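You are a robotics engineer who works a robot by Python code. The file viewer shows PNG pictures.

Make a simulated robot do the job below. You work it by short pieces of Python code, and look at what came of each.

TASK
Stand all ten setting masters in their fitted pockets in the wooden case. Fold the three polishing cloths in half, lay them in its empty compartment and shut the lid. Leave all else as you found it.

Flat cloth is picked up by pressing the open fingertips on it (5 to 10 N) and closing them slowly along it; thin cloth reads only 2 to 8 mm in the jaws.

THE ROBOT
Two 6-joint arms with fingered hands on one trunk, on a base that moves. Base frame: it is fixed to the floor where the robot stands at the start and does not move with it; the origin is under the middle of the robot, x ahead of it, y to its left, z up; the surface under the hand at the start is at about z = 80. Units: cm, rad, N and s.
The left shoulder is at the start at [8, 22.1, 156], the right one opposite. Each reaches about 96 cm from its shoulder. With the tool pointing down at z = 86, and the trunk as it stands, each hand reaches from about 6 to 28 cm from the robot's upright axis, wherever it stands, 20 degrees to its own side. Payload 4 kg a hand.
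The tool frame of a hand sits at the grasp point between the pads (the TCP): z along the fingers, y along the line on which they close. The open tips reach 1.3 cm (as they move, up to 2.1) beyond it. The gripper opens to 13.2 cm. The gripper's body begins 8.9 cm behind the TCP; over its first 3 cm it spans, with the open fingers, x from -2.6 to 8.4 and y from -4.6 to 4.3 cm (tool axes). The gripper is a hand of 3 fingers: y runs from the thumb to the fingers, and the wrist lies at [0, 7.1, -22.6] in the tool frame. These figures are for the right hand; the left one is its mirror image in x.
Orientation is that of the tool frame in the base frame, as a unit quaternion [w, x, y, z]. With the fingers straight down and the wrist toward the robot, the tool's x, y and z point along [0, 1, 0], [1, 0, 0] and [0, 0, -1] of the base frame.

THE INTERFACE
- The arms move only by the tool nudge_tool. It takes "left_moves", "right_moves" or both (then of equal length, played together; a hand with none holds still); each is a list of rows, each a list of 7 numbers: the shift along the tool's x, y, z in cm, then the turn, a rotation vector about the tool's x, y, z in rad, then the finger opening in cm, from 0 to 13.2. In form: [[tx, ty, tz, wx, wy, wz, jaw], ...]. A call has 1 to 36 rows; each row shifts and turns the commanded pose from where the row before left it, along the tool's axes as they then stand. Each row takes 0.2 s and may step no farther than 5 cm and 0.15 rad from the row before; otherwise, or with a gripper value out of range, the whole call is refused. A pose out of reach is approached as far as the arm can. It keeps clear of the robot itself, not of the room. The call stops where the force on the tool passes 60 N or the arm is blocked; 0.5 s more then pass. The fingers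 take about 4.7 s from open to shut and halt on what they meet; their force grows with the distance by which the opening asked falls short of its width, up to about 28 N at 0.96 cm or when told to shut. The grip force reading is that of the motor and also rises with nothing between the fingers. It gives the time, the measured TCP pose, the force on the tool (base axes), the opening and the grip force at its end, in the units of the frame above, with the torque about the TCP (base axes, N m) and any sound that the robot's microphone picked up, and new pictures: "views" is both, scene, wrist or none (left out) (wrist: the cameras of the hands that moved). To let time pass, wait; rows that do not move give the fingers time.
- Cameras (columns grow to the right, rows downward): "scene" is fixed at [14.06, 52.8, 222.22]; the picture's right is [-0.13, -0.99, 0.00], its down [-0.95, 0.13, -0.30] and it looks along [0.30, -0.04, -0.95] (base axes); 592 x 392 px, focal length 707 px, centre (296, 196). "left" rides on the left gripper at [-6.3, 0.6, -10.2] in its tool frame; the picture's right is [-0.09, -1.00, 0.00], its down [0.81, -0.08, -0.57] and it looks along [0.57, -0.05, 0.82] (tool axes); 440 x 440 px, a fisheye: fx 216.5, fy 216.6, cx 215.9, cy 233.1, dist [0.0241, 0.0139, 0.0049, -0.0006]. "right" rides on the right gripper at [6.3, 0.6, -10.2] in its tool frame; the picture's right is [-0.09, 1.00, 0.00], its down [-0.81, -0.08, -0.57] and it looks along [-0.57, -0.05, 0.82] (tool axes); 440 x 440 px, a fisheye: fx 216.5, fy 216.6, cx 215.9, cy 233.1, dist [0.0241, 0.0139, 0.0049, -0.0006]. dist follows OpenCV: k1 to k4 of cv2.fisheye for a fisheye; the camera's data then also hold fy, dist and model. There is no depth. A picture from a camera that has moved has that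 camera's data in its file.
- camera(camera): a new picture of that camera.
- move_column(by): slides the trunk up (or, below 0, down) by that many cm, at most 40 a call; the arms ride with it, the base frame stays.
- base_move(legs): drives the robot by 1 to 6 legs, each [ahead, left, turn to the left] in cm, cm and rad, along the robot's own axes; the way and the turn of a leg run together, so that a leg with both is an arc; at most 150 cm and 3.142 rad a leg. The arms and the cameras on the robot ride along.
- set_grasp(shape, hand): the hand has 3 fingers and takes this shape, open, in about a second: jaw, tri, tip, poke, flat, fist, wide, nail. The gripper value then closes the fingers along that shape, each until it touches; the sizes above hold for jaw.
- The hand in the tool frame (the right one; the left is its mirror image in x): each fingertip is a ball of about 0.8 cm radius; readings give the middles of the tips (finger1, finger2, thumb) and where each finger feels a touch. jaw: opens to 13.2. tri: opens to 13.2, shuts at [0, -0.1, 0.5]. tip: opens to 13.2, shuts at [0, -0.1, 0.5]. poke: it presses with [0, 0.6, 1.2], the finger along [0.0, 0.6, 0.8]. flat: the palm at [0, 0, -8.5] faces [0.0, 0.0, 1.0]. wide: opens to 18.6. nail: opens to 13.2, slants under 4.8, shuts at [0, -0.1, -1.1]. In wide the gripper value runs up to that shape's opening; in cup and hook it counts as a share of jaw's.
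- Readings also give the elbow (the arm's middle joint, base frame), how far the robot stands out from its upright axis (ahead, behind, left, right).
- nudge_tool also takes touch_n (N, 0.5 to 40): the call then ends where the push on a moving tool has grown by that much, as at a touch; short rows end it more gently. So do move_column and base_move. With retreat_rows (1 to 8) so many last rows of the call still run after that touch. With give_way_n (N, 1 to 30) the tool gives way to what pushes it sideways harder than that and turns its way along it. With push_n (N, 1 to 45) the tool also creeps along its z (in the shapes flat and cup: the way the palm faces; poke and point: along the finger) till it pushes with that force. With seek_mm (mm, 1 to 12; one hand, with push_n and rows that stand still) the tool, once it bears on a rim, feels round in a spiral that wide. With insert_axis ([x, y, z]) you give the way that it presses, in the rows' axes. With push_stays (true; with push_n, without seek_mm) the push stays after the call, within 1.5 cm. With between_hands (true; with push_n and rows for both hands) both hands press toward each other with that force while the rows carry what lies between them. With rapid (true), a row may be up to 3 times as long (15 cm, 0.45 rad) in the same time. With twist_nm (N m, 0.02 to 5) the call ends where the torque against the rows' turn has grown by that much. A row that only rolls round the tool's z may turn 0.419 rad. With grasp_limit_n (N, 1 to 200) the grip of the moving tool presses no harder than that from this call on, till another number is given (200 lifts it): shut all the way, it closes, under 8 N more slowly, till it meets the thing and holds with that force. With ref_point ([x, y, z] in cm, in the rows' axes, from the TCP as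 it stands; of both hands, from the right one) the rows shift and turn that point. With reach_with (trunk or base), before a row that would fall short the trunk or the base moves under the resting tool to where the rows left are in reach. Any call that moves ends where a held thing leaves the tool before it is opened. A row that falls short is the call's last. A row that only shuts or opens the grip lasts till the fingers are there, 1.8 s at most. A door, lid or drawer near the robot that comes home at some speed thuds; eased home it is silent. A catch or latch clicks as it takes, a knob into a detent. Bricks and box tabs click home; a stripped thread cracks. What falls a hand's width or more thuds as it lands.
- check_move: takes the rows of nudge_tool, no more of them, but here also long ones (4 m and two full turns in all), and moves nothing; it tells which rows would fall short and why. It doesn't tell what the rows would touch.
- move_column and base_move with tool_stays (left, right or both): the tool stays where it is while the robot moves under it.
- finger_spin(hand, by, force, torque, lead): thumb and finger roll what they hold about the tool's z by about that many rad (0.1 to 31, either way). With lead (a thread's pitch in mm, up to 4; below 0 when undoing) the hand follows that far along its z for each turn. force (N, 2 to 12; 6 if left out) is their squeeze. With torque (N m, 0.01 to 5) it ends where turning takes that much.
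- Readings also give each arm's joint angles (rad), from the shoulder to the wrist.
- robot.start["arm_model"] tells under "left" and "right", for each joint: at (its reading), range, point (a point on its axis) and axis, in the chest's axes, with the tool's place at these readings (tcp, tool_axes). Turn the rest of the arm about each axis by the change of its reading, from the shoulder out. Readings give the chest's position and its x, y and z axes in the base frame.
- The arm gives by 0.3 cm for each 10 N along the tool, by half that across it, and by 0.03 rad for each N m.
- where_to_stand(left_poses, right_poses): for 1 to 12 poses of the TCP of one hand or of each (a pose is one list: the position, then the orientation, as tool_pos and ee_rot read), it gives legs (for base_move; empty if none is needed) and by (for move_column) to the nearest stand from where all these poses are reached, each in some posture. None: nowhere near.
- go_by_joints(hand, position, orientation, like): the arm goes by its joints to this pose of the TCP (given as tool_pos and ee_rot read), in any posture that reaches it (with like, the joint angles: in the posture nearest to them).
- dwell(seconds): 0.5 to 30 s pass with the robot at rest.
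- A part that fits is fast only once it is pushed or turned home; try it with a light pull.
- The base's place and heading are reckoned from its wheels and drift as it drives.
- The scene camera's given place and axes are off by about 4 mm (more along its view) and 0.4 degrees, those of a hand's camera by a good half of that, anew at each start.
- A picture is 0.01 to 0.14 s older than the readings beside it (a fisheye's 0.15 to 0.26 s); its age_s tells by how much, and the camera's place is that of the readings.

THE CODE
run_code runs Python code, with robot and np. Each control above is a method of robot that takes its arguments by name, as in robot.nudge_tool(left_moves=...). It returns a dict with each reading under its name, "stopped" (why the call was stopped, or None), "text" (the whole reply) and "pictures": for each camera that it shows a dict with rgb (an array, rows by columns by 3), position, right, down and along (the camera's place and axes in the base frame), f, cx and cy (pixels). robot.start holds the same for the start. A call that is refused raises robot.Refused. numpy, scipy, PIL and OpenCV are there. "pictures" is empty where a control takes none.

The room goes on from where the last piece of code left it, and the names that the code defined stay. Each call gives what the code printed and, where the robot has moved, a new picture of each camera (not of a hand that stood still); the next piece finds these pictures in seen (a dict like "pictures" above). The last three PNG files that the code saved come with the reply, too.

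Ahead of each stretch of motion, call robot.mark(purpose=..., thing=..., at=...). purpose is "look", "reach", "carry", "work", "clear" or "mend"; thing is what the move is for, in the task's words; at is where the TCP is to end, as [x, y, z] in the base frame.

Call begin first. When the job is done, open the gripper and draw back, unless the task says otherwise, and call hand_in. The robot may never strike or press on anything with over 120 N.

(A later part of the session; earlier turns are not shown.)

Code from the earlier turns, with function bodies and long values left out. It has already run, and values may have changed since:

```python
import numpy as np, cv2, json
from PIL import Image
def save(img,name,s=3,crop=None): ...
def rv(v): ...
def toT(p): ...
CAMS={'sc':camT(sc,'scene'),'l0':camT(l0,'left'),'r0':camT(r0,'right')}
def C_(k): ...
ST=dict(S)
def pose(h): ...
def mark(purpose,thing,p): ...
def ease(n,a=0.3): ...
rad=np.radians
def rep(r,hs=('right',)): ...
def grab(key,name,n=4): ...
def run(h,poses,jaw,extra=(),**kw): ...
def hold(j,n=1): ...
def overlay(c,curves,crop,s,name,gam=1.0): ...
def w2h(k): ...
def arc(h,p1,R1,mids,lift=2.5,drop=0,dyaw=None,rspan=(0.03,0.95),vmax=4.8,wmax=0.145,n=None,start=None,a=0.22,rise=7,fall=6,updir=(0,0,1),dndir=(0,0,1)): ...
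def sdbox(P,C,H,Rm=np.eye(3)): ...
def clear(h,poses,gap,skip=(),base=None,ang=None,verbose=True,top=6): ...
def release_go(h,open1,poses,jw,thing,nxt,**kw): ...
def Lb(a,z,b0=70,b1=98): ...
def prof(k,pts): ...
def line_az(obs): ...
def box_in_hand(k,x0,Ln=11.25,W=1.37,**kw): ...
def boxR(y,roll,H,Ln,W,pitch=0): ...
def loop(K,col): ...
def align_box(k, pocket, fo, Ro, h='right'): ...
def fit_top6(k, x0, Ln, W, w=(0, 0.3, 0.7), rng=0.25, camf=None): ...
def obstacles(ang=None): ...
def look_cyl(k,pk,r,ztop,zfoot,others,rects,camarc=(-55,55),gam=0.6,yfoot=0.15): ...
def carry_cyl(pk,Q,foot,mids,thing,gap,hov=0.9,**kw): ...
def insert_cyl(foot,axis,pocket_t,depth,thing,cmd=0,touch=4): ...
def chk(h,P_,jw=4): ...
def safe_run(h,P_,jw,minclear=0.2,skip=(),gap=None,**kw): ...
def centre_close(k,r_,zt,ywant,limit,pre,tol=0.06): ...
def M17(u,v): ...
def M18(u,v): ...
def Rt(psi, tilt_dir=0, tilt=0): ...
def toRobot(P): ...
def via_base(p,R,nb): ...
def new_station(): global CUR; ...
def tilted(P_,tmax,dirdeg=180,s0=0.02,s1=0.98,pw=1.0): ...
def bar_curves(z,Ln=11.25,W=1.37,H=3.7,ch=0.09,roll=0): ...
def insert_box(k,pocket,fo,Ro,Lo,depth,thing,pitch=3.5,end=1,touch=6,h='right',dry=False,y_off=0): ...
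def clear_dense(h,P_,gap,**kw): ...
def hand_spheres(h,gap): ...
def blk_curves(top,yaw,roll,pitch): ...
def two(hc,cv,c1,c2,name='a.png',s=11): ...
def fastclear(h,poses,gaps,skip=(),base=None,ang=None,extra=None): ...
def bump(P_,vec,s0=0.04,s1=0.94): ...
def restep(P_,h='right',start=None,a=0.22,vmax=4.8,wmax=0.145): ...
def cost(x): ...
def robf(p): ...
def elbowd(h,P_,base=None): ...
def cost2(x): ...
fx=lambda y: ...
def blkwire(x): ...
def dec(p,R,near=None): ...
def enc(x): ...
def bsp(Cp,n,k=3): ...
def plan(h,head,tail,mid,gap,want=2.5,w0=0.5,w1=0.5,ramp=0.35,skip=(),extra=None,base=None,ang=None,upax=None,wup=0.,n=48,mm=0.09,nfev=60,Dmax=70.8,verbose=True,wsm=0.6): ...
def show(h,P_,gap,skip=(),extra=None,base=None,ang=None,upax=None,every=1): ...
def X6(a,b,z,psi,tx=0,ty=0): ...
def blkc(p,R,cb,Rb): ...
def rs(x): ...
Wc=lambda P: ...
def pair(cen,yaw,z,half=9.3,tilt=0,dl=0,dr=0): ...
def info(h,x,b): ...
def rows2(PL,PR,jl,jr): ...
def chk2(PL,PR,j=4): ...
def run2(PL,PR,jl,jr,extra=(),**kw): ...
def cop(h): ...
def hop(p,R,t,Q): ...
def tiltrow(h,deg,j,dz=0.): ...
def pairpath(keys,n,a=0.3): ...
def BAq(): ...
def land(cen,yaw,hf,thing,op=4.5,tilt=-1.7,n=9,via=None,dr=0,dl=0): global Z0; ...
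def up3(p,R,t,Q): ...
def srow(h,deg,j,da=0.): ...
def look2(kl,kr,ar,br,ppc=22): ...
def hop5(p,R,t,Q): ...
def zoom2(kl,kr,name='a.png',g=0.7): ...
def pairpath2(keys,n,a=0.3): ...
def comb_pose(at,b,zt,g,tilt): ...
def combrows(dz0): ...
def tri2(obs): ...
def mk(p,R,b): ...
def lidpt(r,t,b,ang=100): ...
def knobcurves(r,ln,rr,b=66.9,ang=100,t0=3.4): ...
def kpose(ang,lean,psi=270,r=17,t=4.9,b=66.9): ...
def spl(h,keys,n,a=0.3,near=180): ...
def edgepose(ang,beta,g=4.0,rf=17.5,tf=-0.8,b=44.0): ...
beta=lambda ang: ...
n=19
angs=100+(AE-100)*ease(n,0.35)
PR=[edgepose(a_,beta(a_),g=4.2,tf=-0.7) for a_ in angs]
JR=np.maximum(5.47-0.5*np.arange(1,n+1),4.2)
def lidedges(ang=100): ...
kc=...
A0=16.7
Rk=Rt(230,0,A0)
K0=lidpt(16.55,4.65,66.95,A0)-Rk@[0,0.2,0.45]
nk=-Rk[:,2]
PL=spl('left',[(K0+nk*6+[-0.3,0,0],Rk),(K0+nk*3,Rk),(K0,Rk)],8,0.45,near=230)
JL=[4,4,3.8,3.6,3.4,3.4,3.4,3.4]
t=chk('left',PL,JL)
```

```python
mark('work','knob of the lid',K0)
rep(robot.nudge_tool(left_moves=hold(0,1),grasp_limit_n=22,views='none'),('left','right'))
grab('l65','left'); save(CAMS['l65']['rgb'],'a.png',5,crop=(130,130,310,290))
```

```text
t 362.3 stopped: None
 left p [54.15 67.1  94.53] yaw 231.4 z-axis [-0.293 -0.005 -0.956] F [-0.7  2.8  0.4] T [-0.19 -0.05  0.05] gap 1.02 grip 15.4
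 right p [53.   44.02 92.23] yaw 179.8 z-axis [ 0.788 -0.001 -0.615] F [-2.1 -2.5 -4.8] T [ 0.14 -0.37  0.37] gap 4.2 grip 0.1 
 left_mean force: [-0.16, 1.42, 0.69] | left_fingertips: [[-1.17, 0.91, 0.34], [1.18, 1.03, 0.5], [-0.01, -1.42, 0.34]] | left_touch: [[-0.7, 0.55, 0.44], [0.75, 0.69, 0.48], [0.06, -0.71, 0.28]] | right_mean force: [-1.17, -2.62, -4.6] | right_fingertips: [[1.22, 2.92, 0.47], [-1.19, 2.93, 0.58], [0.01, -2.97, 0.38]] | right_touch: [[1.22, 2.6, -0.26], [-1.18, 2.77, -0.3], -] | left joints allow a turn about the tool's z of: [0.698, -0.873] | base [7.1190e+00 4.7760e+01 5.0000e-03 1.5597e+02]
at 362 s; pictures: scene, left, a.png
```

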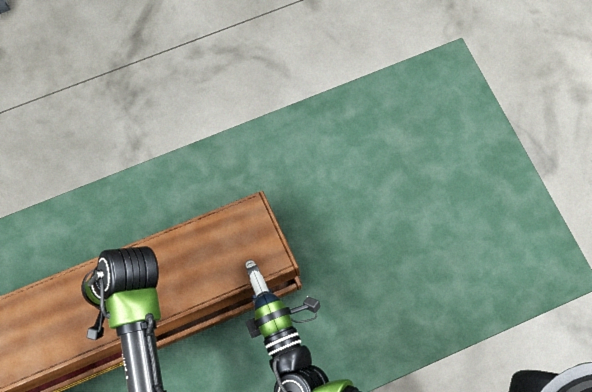

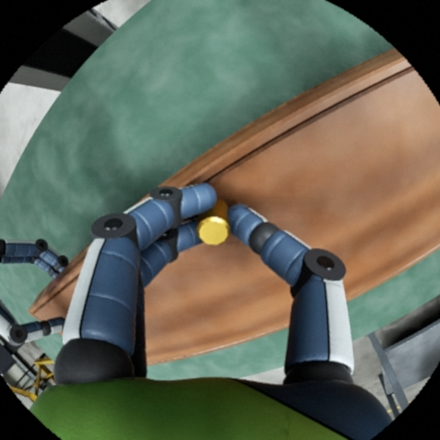

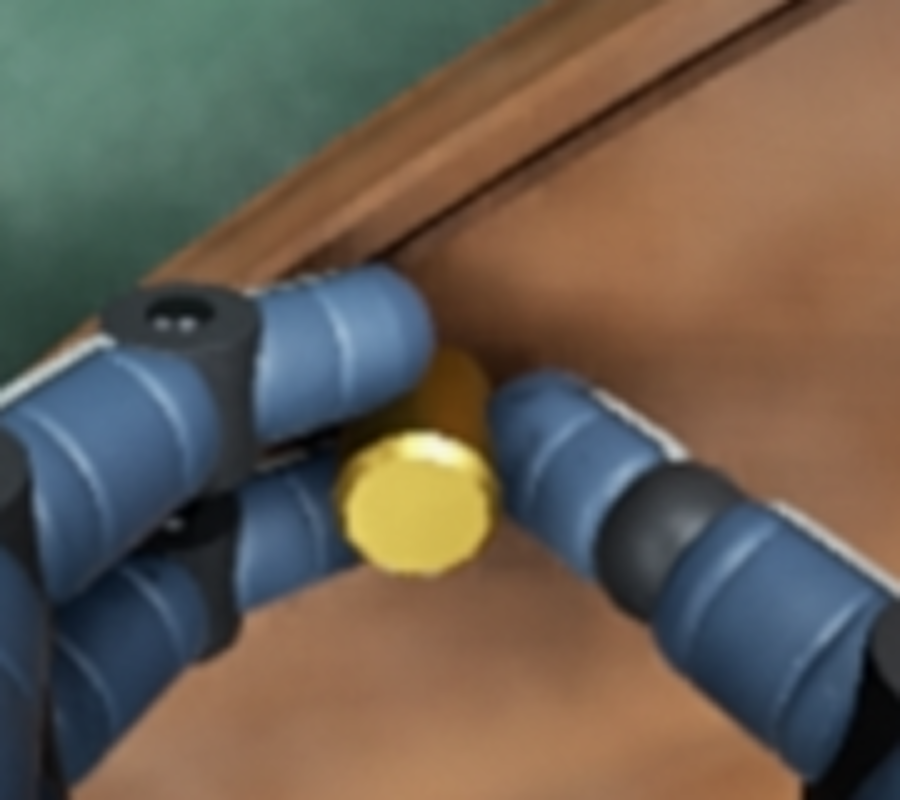

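```python
H=np.array([68.55,0,85.0]); pl,Rl=pose('left'); pr,Rr=pose('right')
def swing(p,R,d):   # d>0 closes, degrees
    Q=rv([0,-rad(d),0]); return H+[0,p[1],0]+Q@(p-H-[0,p[1],0]),Q@R
print(swing(pl,Rl,16.7)[0].round(2))
R1=[(pr,Rr),(pr+[-0.05,0,-0.05],Rr),(pr+[-0.3,0,-0.1],Rr)]
X=[dec(*R1[-1],180),dec(pr+[-3,0,-0.1],Rr,180),dec(pr+[-6.5,-0.5,0.6],Rr,180),dec(np.array([42.5,39,95.5]),Rt(180,180,38),180),dec(np.array([40,33,99.]),Rt(180,180,22),180)]
B=bsp(np.array(X),200); s=np.r_[0,np.cumsum(np.linalg.norm(np.diff(B,axis=0),axis=1))]; tt=ease(15,0.3)*s[-1]
PR=R1+[enc(np.array([np.interp(x,s,B[:,j]) for j in range(6)])) for x in tt]; N=len(PR)
JR=np.minimum(4.2+0.55*np.arange(1,N+1),9.0)
ds=np.r_[np.zeros(7),14.9*ease(N-7,0.45)]; PL=[swing(pl,Rl,d) for d in ds]
print([(round(clear('right',[x],g,ang=rad(16.7-d),verbose=False,top=1)[0][1][0],1)) for x,g,d in zip(PR,JR,ds)])
m=fastclear('right',PR,JR,ang=0); print(m[1].min(),m[2].max(),elbowd('right',PR).min()); m=fastclear('left',PL,1,ang=0); print(m[1].min(),m[2].max(),elbowd('left',PL).min())
t=chk2(PL,PR); print(t[:100], ds.round(1))
```

```text
[52.02 67.1  89.99]
[-0.5, -0.2, 0.1, 0.7, 1.4, 1.4, 1.5, 2.5, 3.6, 4.6, 5.6, 6.8, 7.9, 9.0, 10.1, 10.9, 11.5, 11.9]
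0.404994615309584 60.47353919889927 28.95868788413855
0.4575315699894815 57.0792776418351 27.444564963943666
every row is in reach / left fingertips at the last pose, as now bent (base frame): [[30.8, 78.0, 90 [ 0.   0.   0.   0.   0.   0.   0.   0.5  1.4  2.7  4.3  6.4  8.5 10.6
 12.2 13.5 14.4 14.9]
at 362 s; pictures: scene
```

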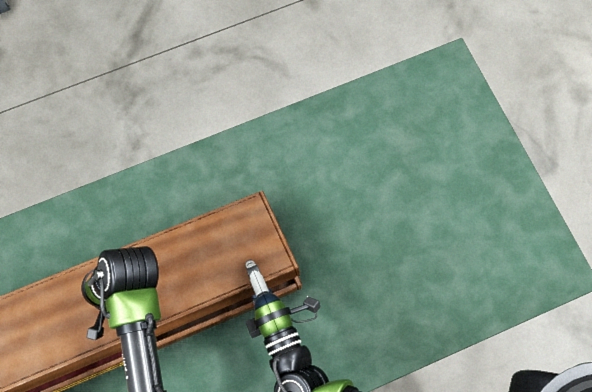

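```python
mark('work','lid of the wooden case',PL[-1][0]); run2(PL,PR,0,JR)
grab('l66','left'); grab('r112','right'); save(np.hstack([CAMS['l66']['rgb'],CAMS['r112']['rgb']]),'a.png',2)
```

```text
t 366.8 stopped: None
 left p [52.18 67.07 90.56] yaw 230.0 z-axis [-0.036 -0.004 -0.999] F [-0.2  4.3 -0.5] T [-0.24 -0.01  0.02] gap 0.95 grip 22.0
 right p [40.04 32.95 99.07] yaw 180.1 z-axis [ 0.377  0.004 -0.926] F [-0.7 -0.5 -0.8] T [ 0.08 -0.14  0.08] gap 9.12 grip 0.1 
 left_fingertips: [[-1.19, 0.74, 0.47], [1.15, 0.97, 0.55], [-0.01, -1.42, 0.34]] | left_touch: [[-0.75, 0.45, 0.42], [0.79, 0.6, 0.47], [0.08, -0.79, 0.29]] | right_fingertips: [[1.17, 5.31, 0.47], [-1.17, 5.34, 0.47], [-0.08, -5.43, 0.47]] | left joints allow a turn about the tool's z of: [0.873, -1.222] | right joints allow a turn about the tool's z of: [1.92, -0.175] | base [7.1190e+00 4.7760e+01 5.0000e-03 1.5597e+02]
at 367 s; pictures: scene, right, left, a.png
```

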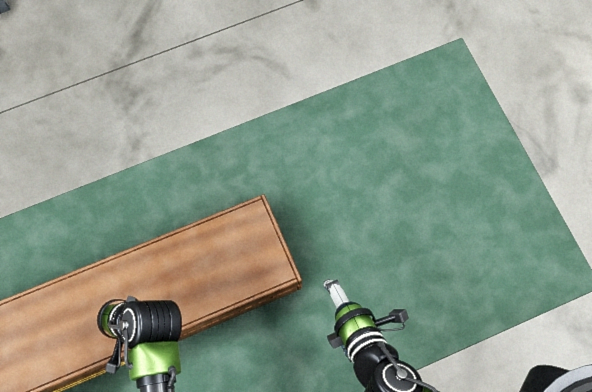

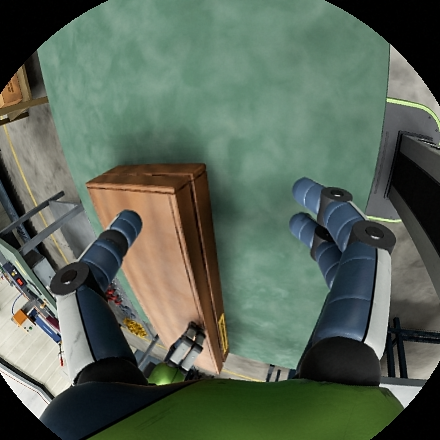

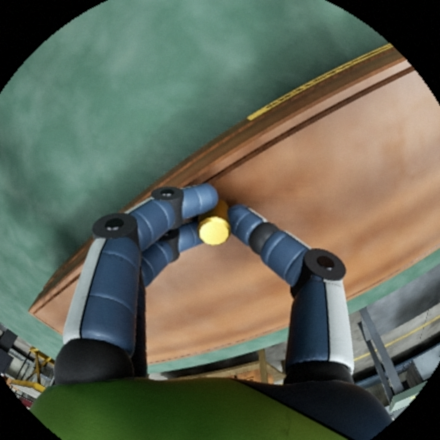

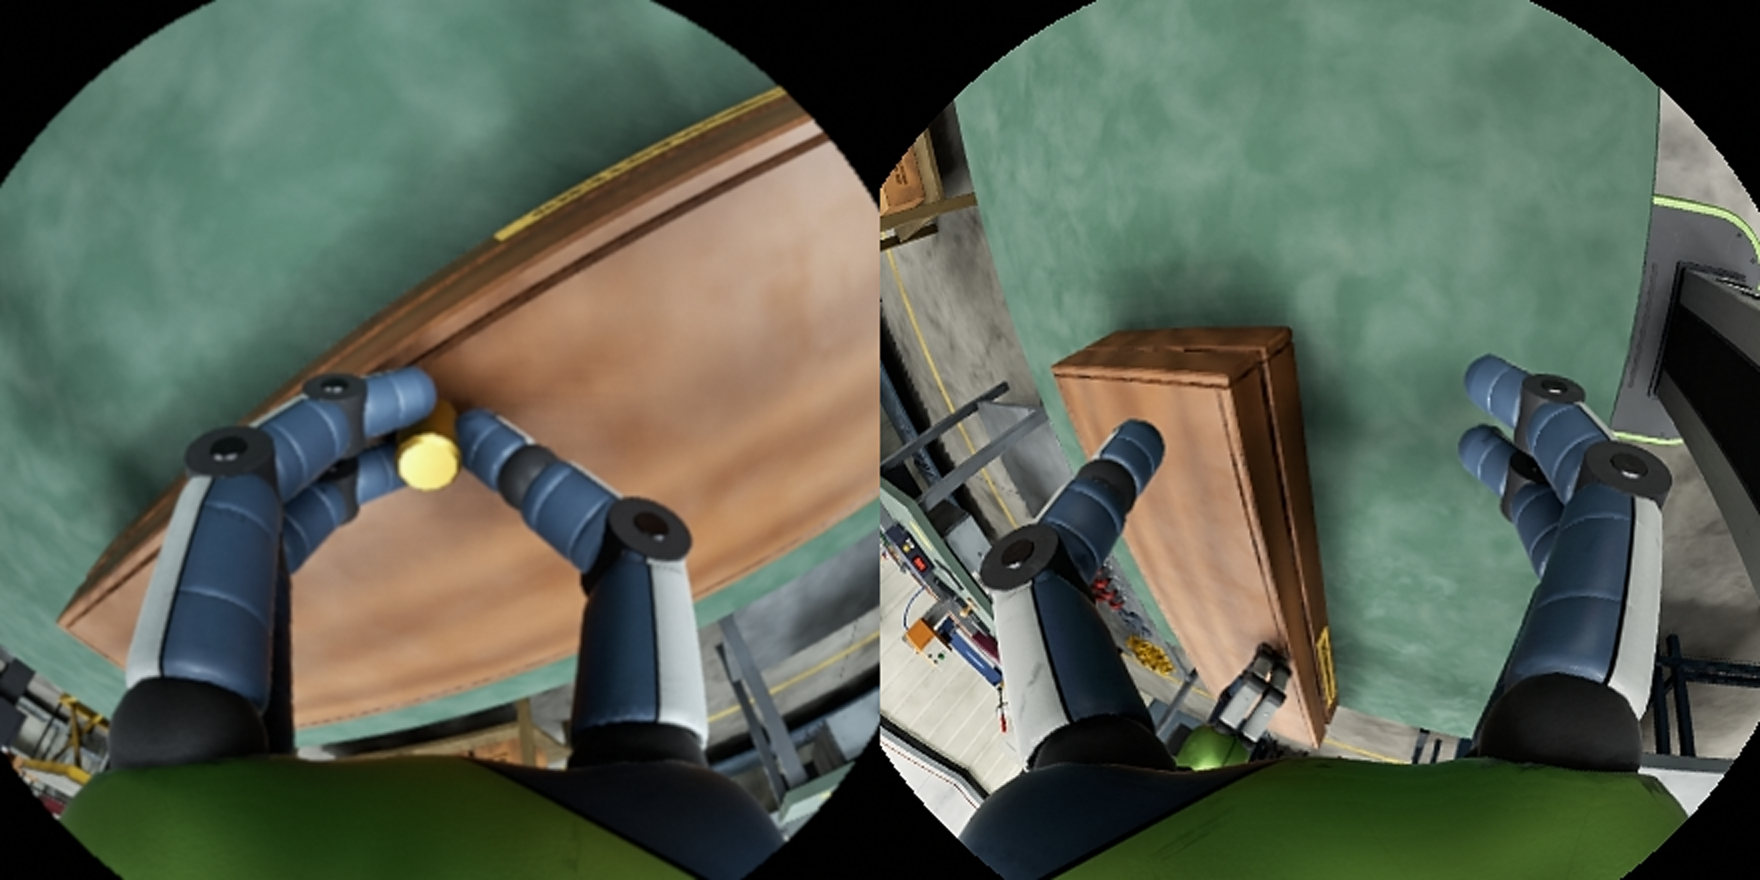

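```python
pl,Rl=pose('left'); PL=[swing(pl,Rl,d) for d in np.arange(1,9)*0.42]
mark('work','lid of the wooden case',PL[-1][0]); run('left',PL,0,touch_n=5)
grab('l67','left'); grab('r113','right',8); save(CAMS['r113']['rgb'],'a.png',7,crop=(75,150,245,300))
```

```text
t 368.8 stopped: None
 left p [51.94 67.06 89.86] yaw 230.0 z-axis [ 0.023 -0.003 -1.   ] F [0.5 4.8 2.6] T [-0.17  0.08  0.02] gap 0.97 grip 22.4 
 left_fingertips: [[-1.19, 0.74, 0.47], [1.15, 0.97, 0.55], [-0.01, -1.42, 0.34]] | left_touch: [[-0.71, 0.45, 0.4], [0.82, 0.62, 0.48], [0.08, -0.72, 0.24]] | left joints allow a turn about the tool's z of: [0.873, -1.396] | base [7.1220e+00 4.7769e+01 5.0000e-03 1.5598e+02]
at 369 s; pictures: scene, left, a.png
```

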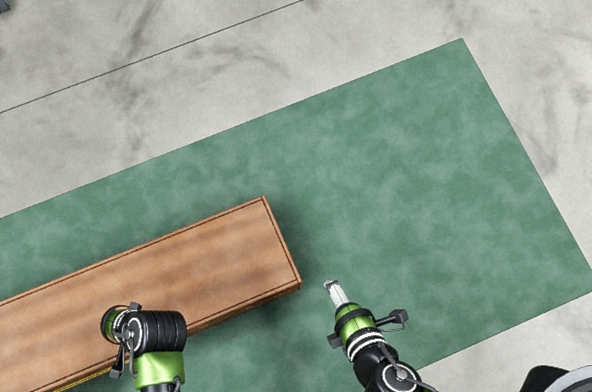

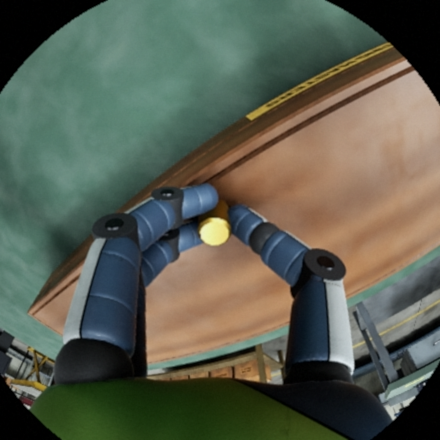

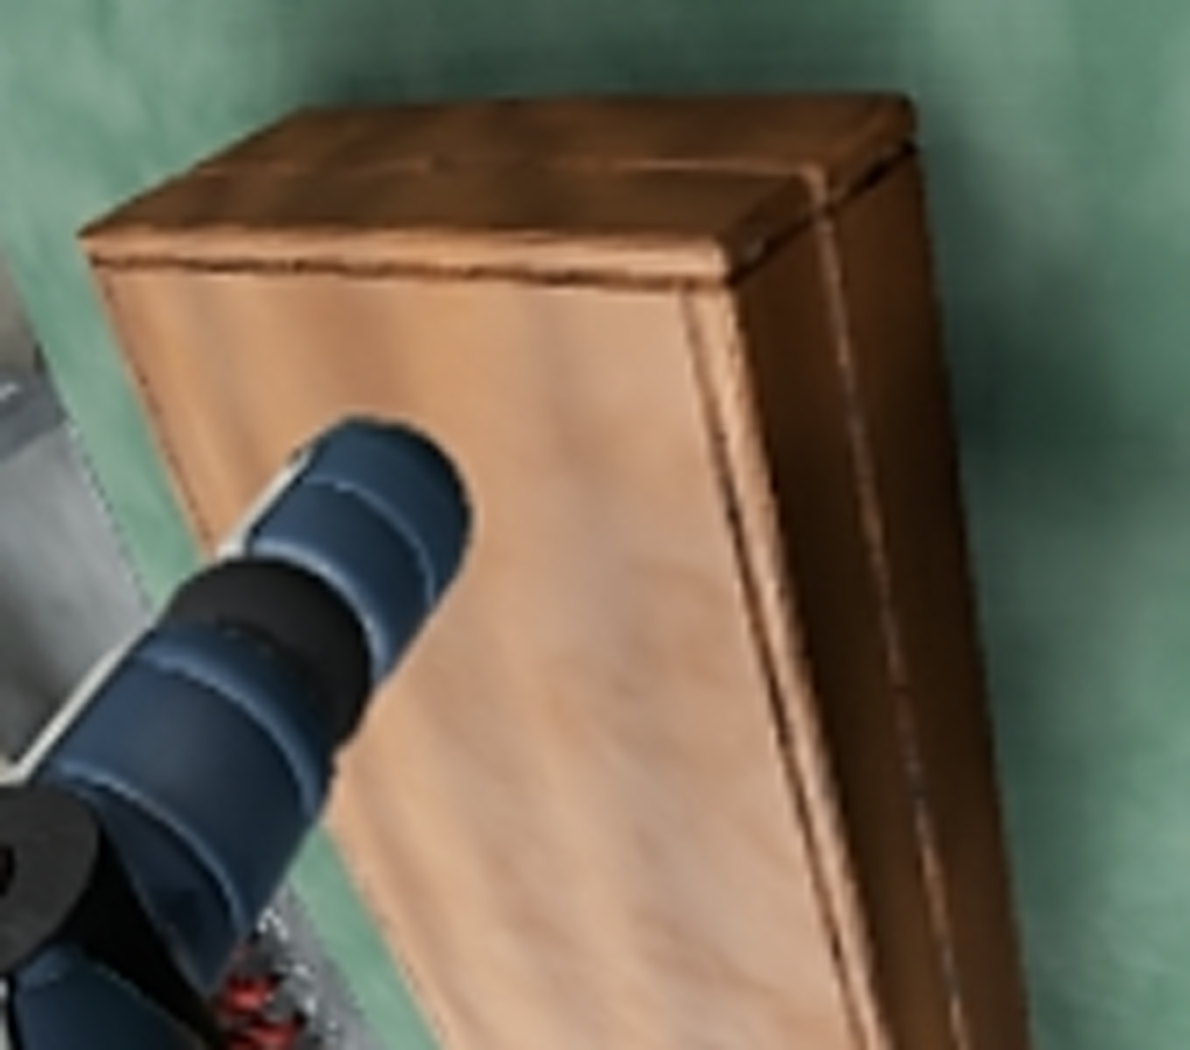

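```python
pl,Rl=pose('left')
P0=[(pl,Rl),(pl+[0,0,0.1],Rl),(pl+[0,0,0.3],Rl)]
X=[dec(*P0[-1],230),dec(pl+[0,0,3.5],Rl,230),dec(pl+[-1.5,0,7],Rt(226,180,5),230),dec(np.array([44,68,99.5]),Rt(215,180,15),230),dec(np.array([39.5,69,100.]),Rt(208,180,20),230)]
B=bsp(np.array(X),200); s=np.r_[0,np.cumsum(np.linalg.norm(np.diff(B,axis=0),axis=1))]; tt=ease(13,0.35)*s[-1]
PL=P0+[enc(np.array([np.interp(x,s,B[:,j]) for j in range(6)])) for x in tt]; JL=np.minimum(1.0+0.55*np.arange(1,len(PL)+1),9.0)
m=fastclear('left',PL,JL,ang=0); print(m[0].round(1),m[1].min(),elbowd('left',PL).min()); t=chk('left',PL,JL); print(t)
if t.startswith('every'):
    mark('clear','lid of the wooden case',PL[-1][0]); run('left',PL,JL)
    grab('l68','left'); grab('r114','right'); grab('s69','scene',8)
    save(np.hstack([CAMS['l68']['rgb'],CAMS['r114']['rgb']]),'a.png',2)
    k0=sorted([k for k in CAMS if k[0]=='s'],key=lambda k:int(''.join(ch for ch in k if ch.isdigit()) or 0))[0]; print(k0)
    save(np.vstack([robot.start['pictures']['scene']['rgb'],CAMS['s69']['rgb']]),'b.png',2)
```

```text
[-0.   0.1  0.3  0.9  2.   3.5  5.1  6.5  7.9  9.   9.9 10.8 11.6 12.2
 12.6 12.9] 0.34301334642410986 25.765038851246
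every row is in reach
t 374.6 stopped: None
 left p [39.38 69.05 99.75] yaw 209.6 z-axis [ 0.341  0.004 -0.94 ] F [ 0.9  1.5 -1.3] T [-0.18  0.02 -0.05] gap 9.03 grip 0.0 
 left_fingertips: [[-1.28, 5.32, 0.49], [1.22, 5.24, 0.54], [-0.06, -5.3, 0.45]] | left joints allow a turn about the tool's z of: [0.349, -1.745] | base [7.1190e+00 4.7760e+01 5.0000e-03 1.5597e+02]
sc
at 375 s; pictures: scene, left, a.png, b.png
```

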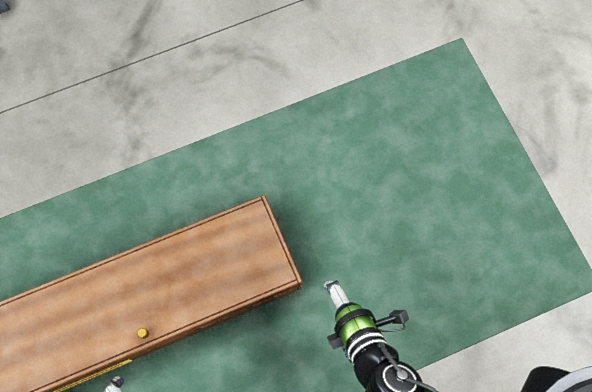

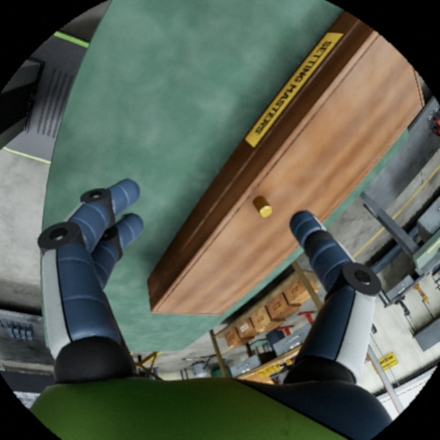

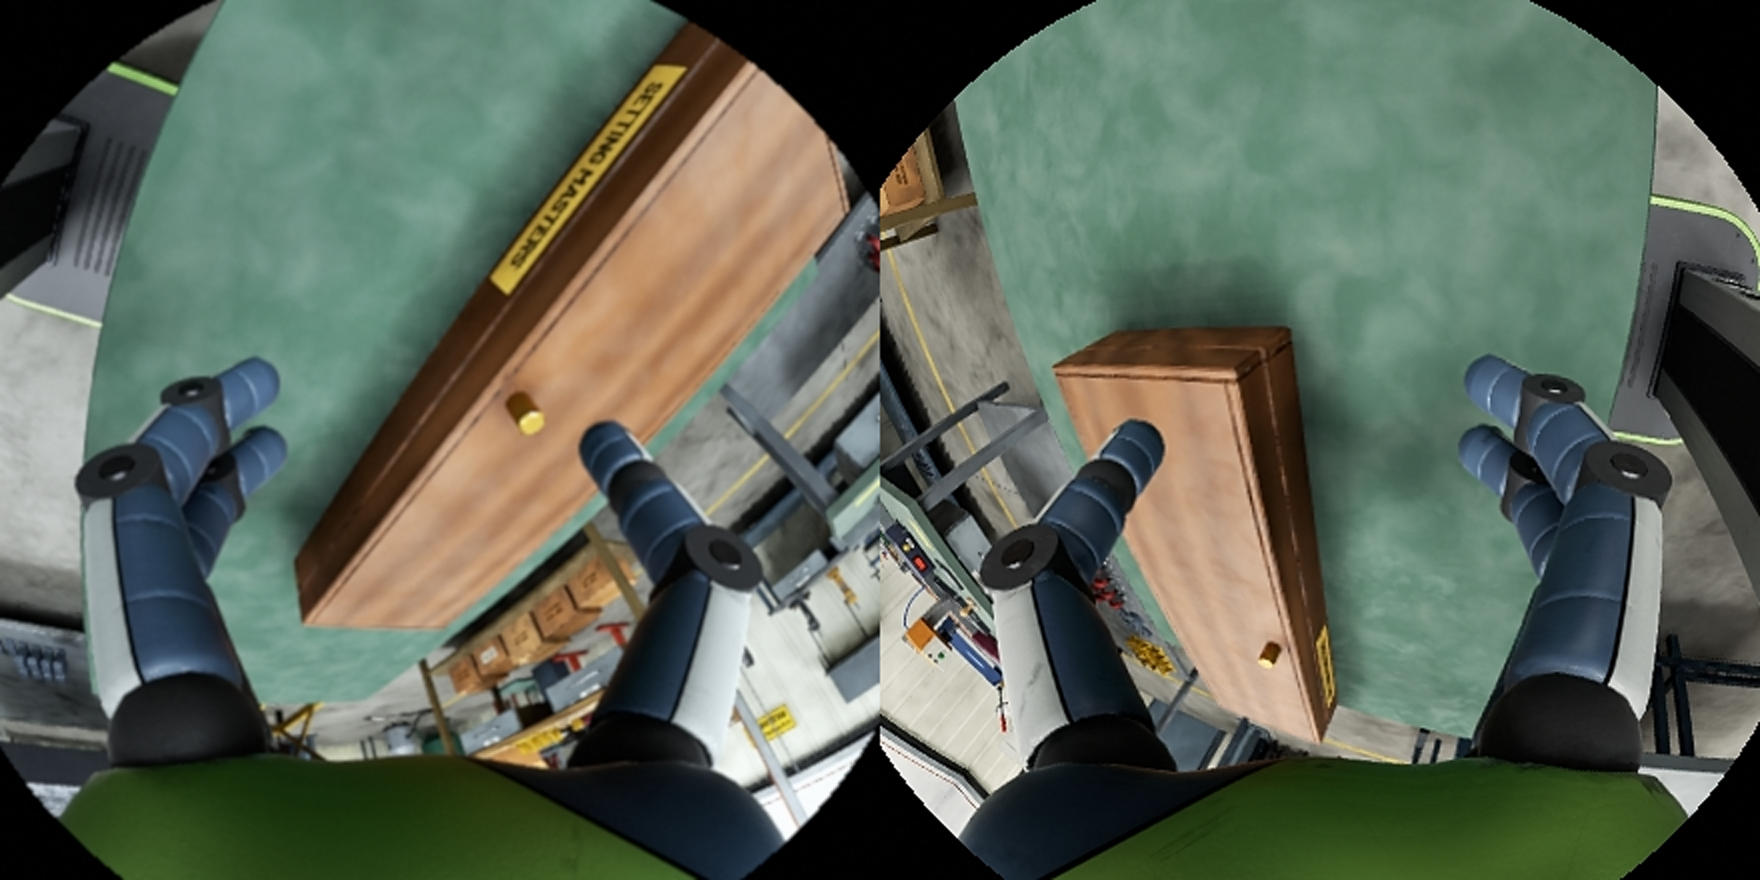

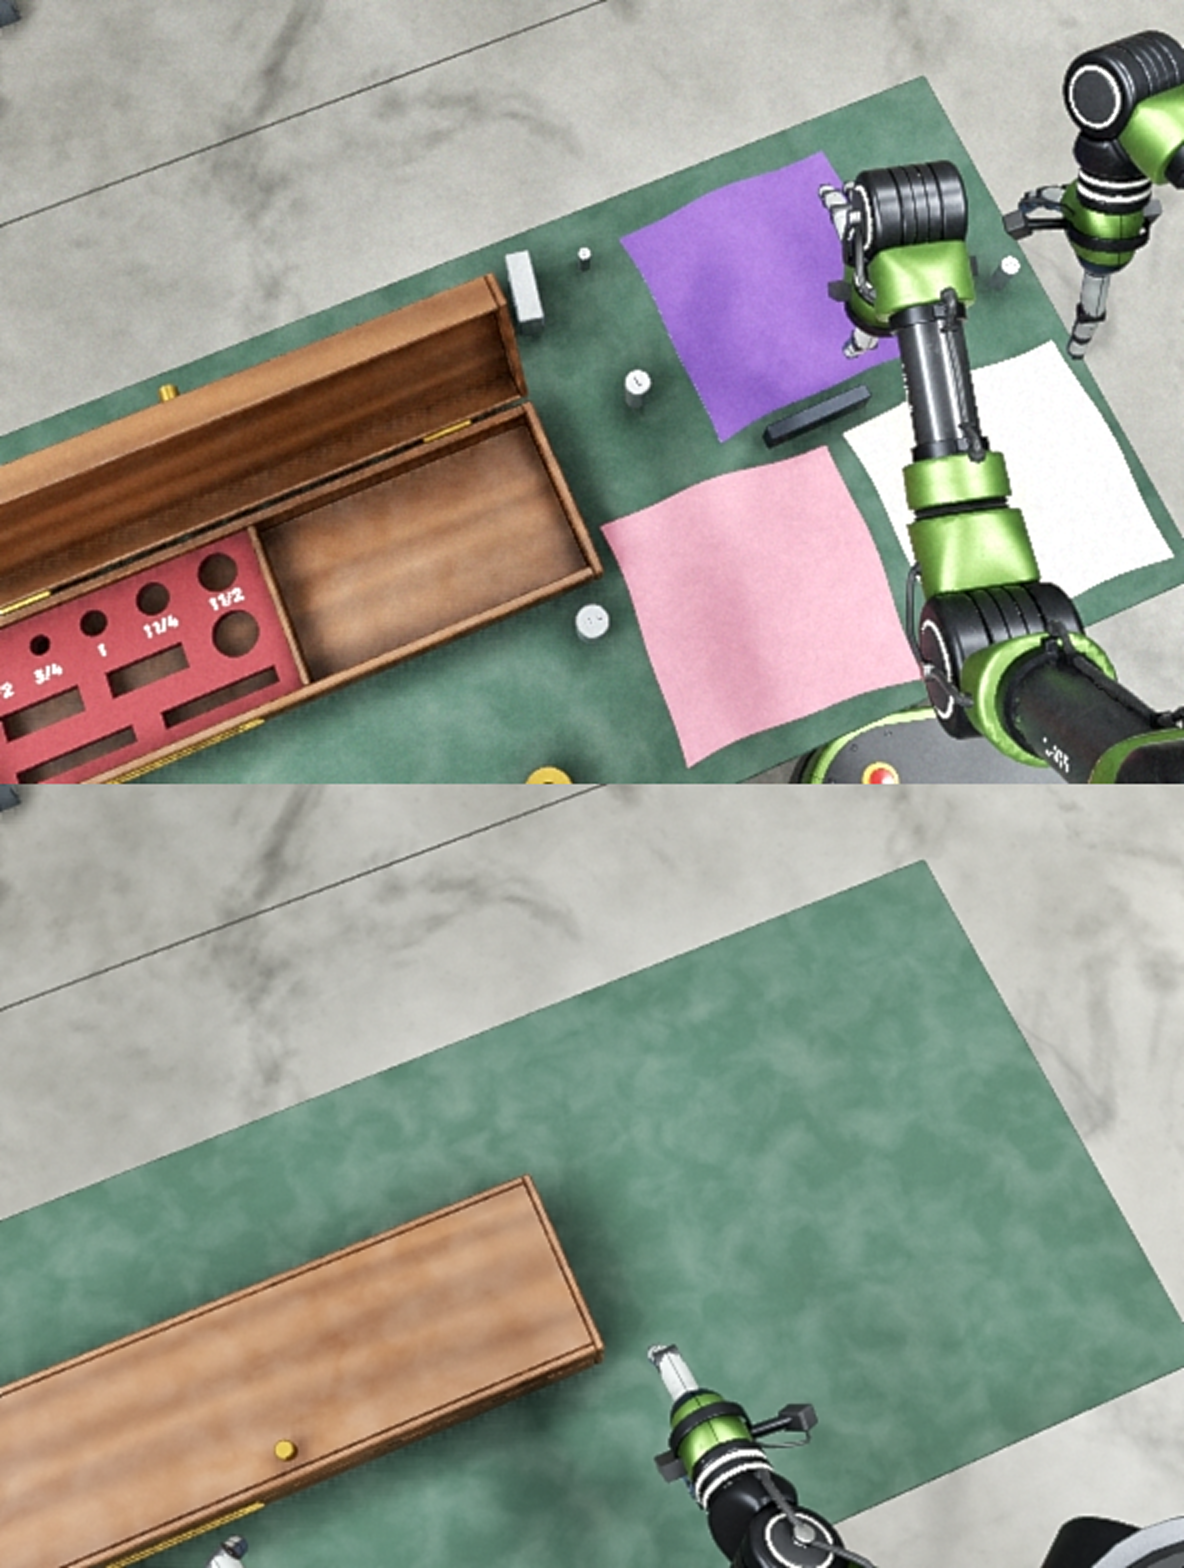

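Request:
hand_in()

```text
Handed in.
```

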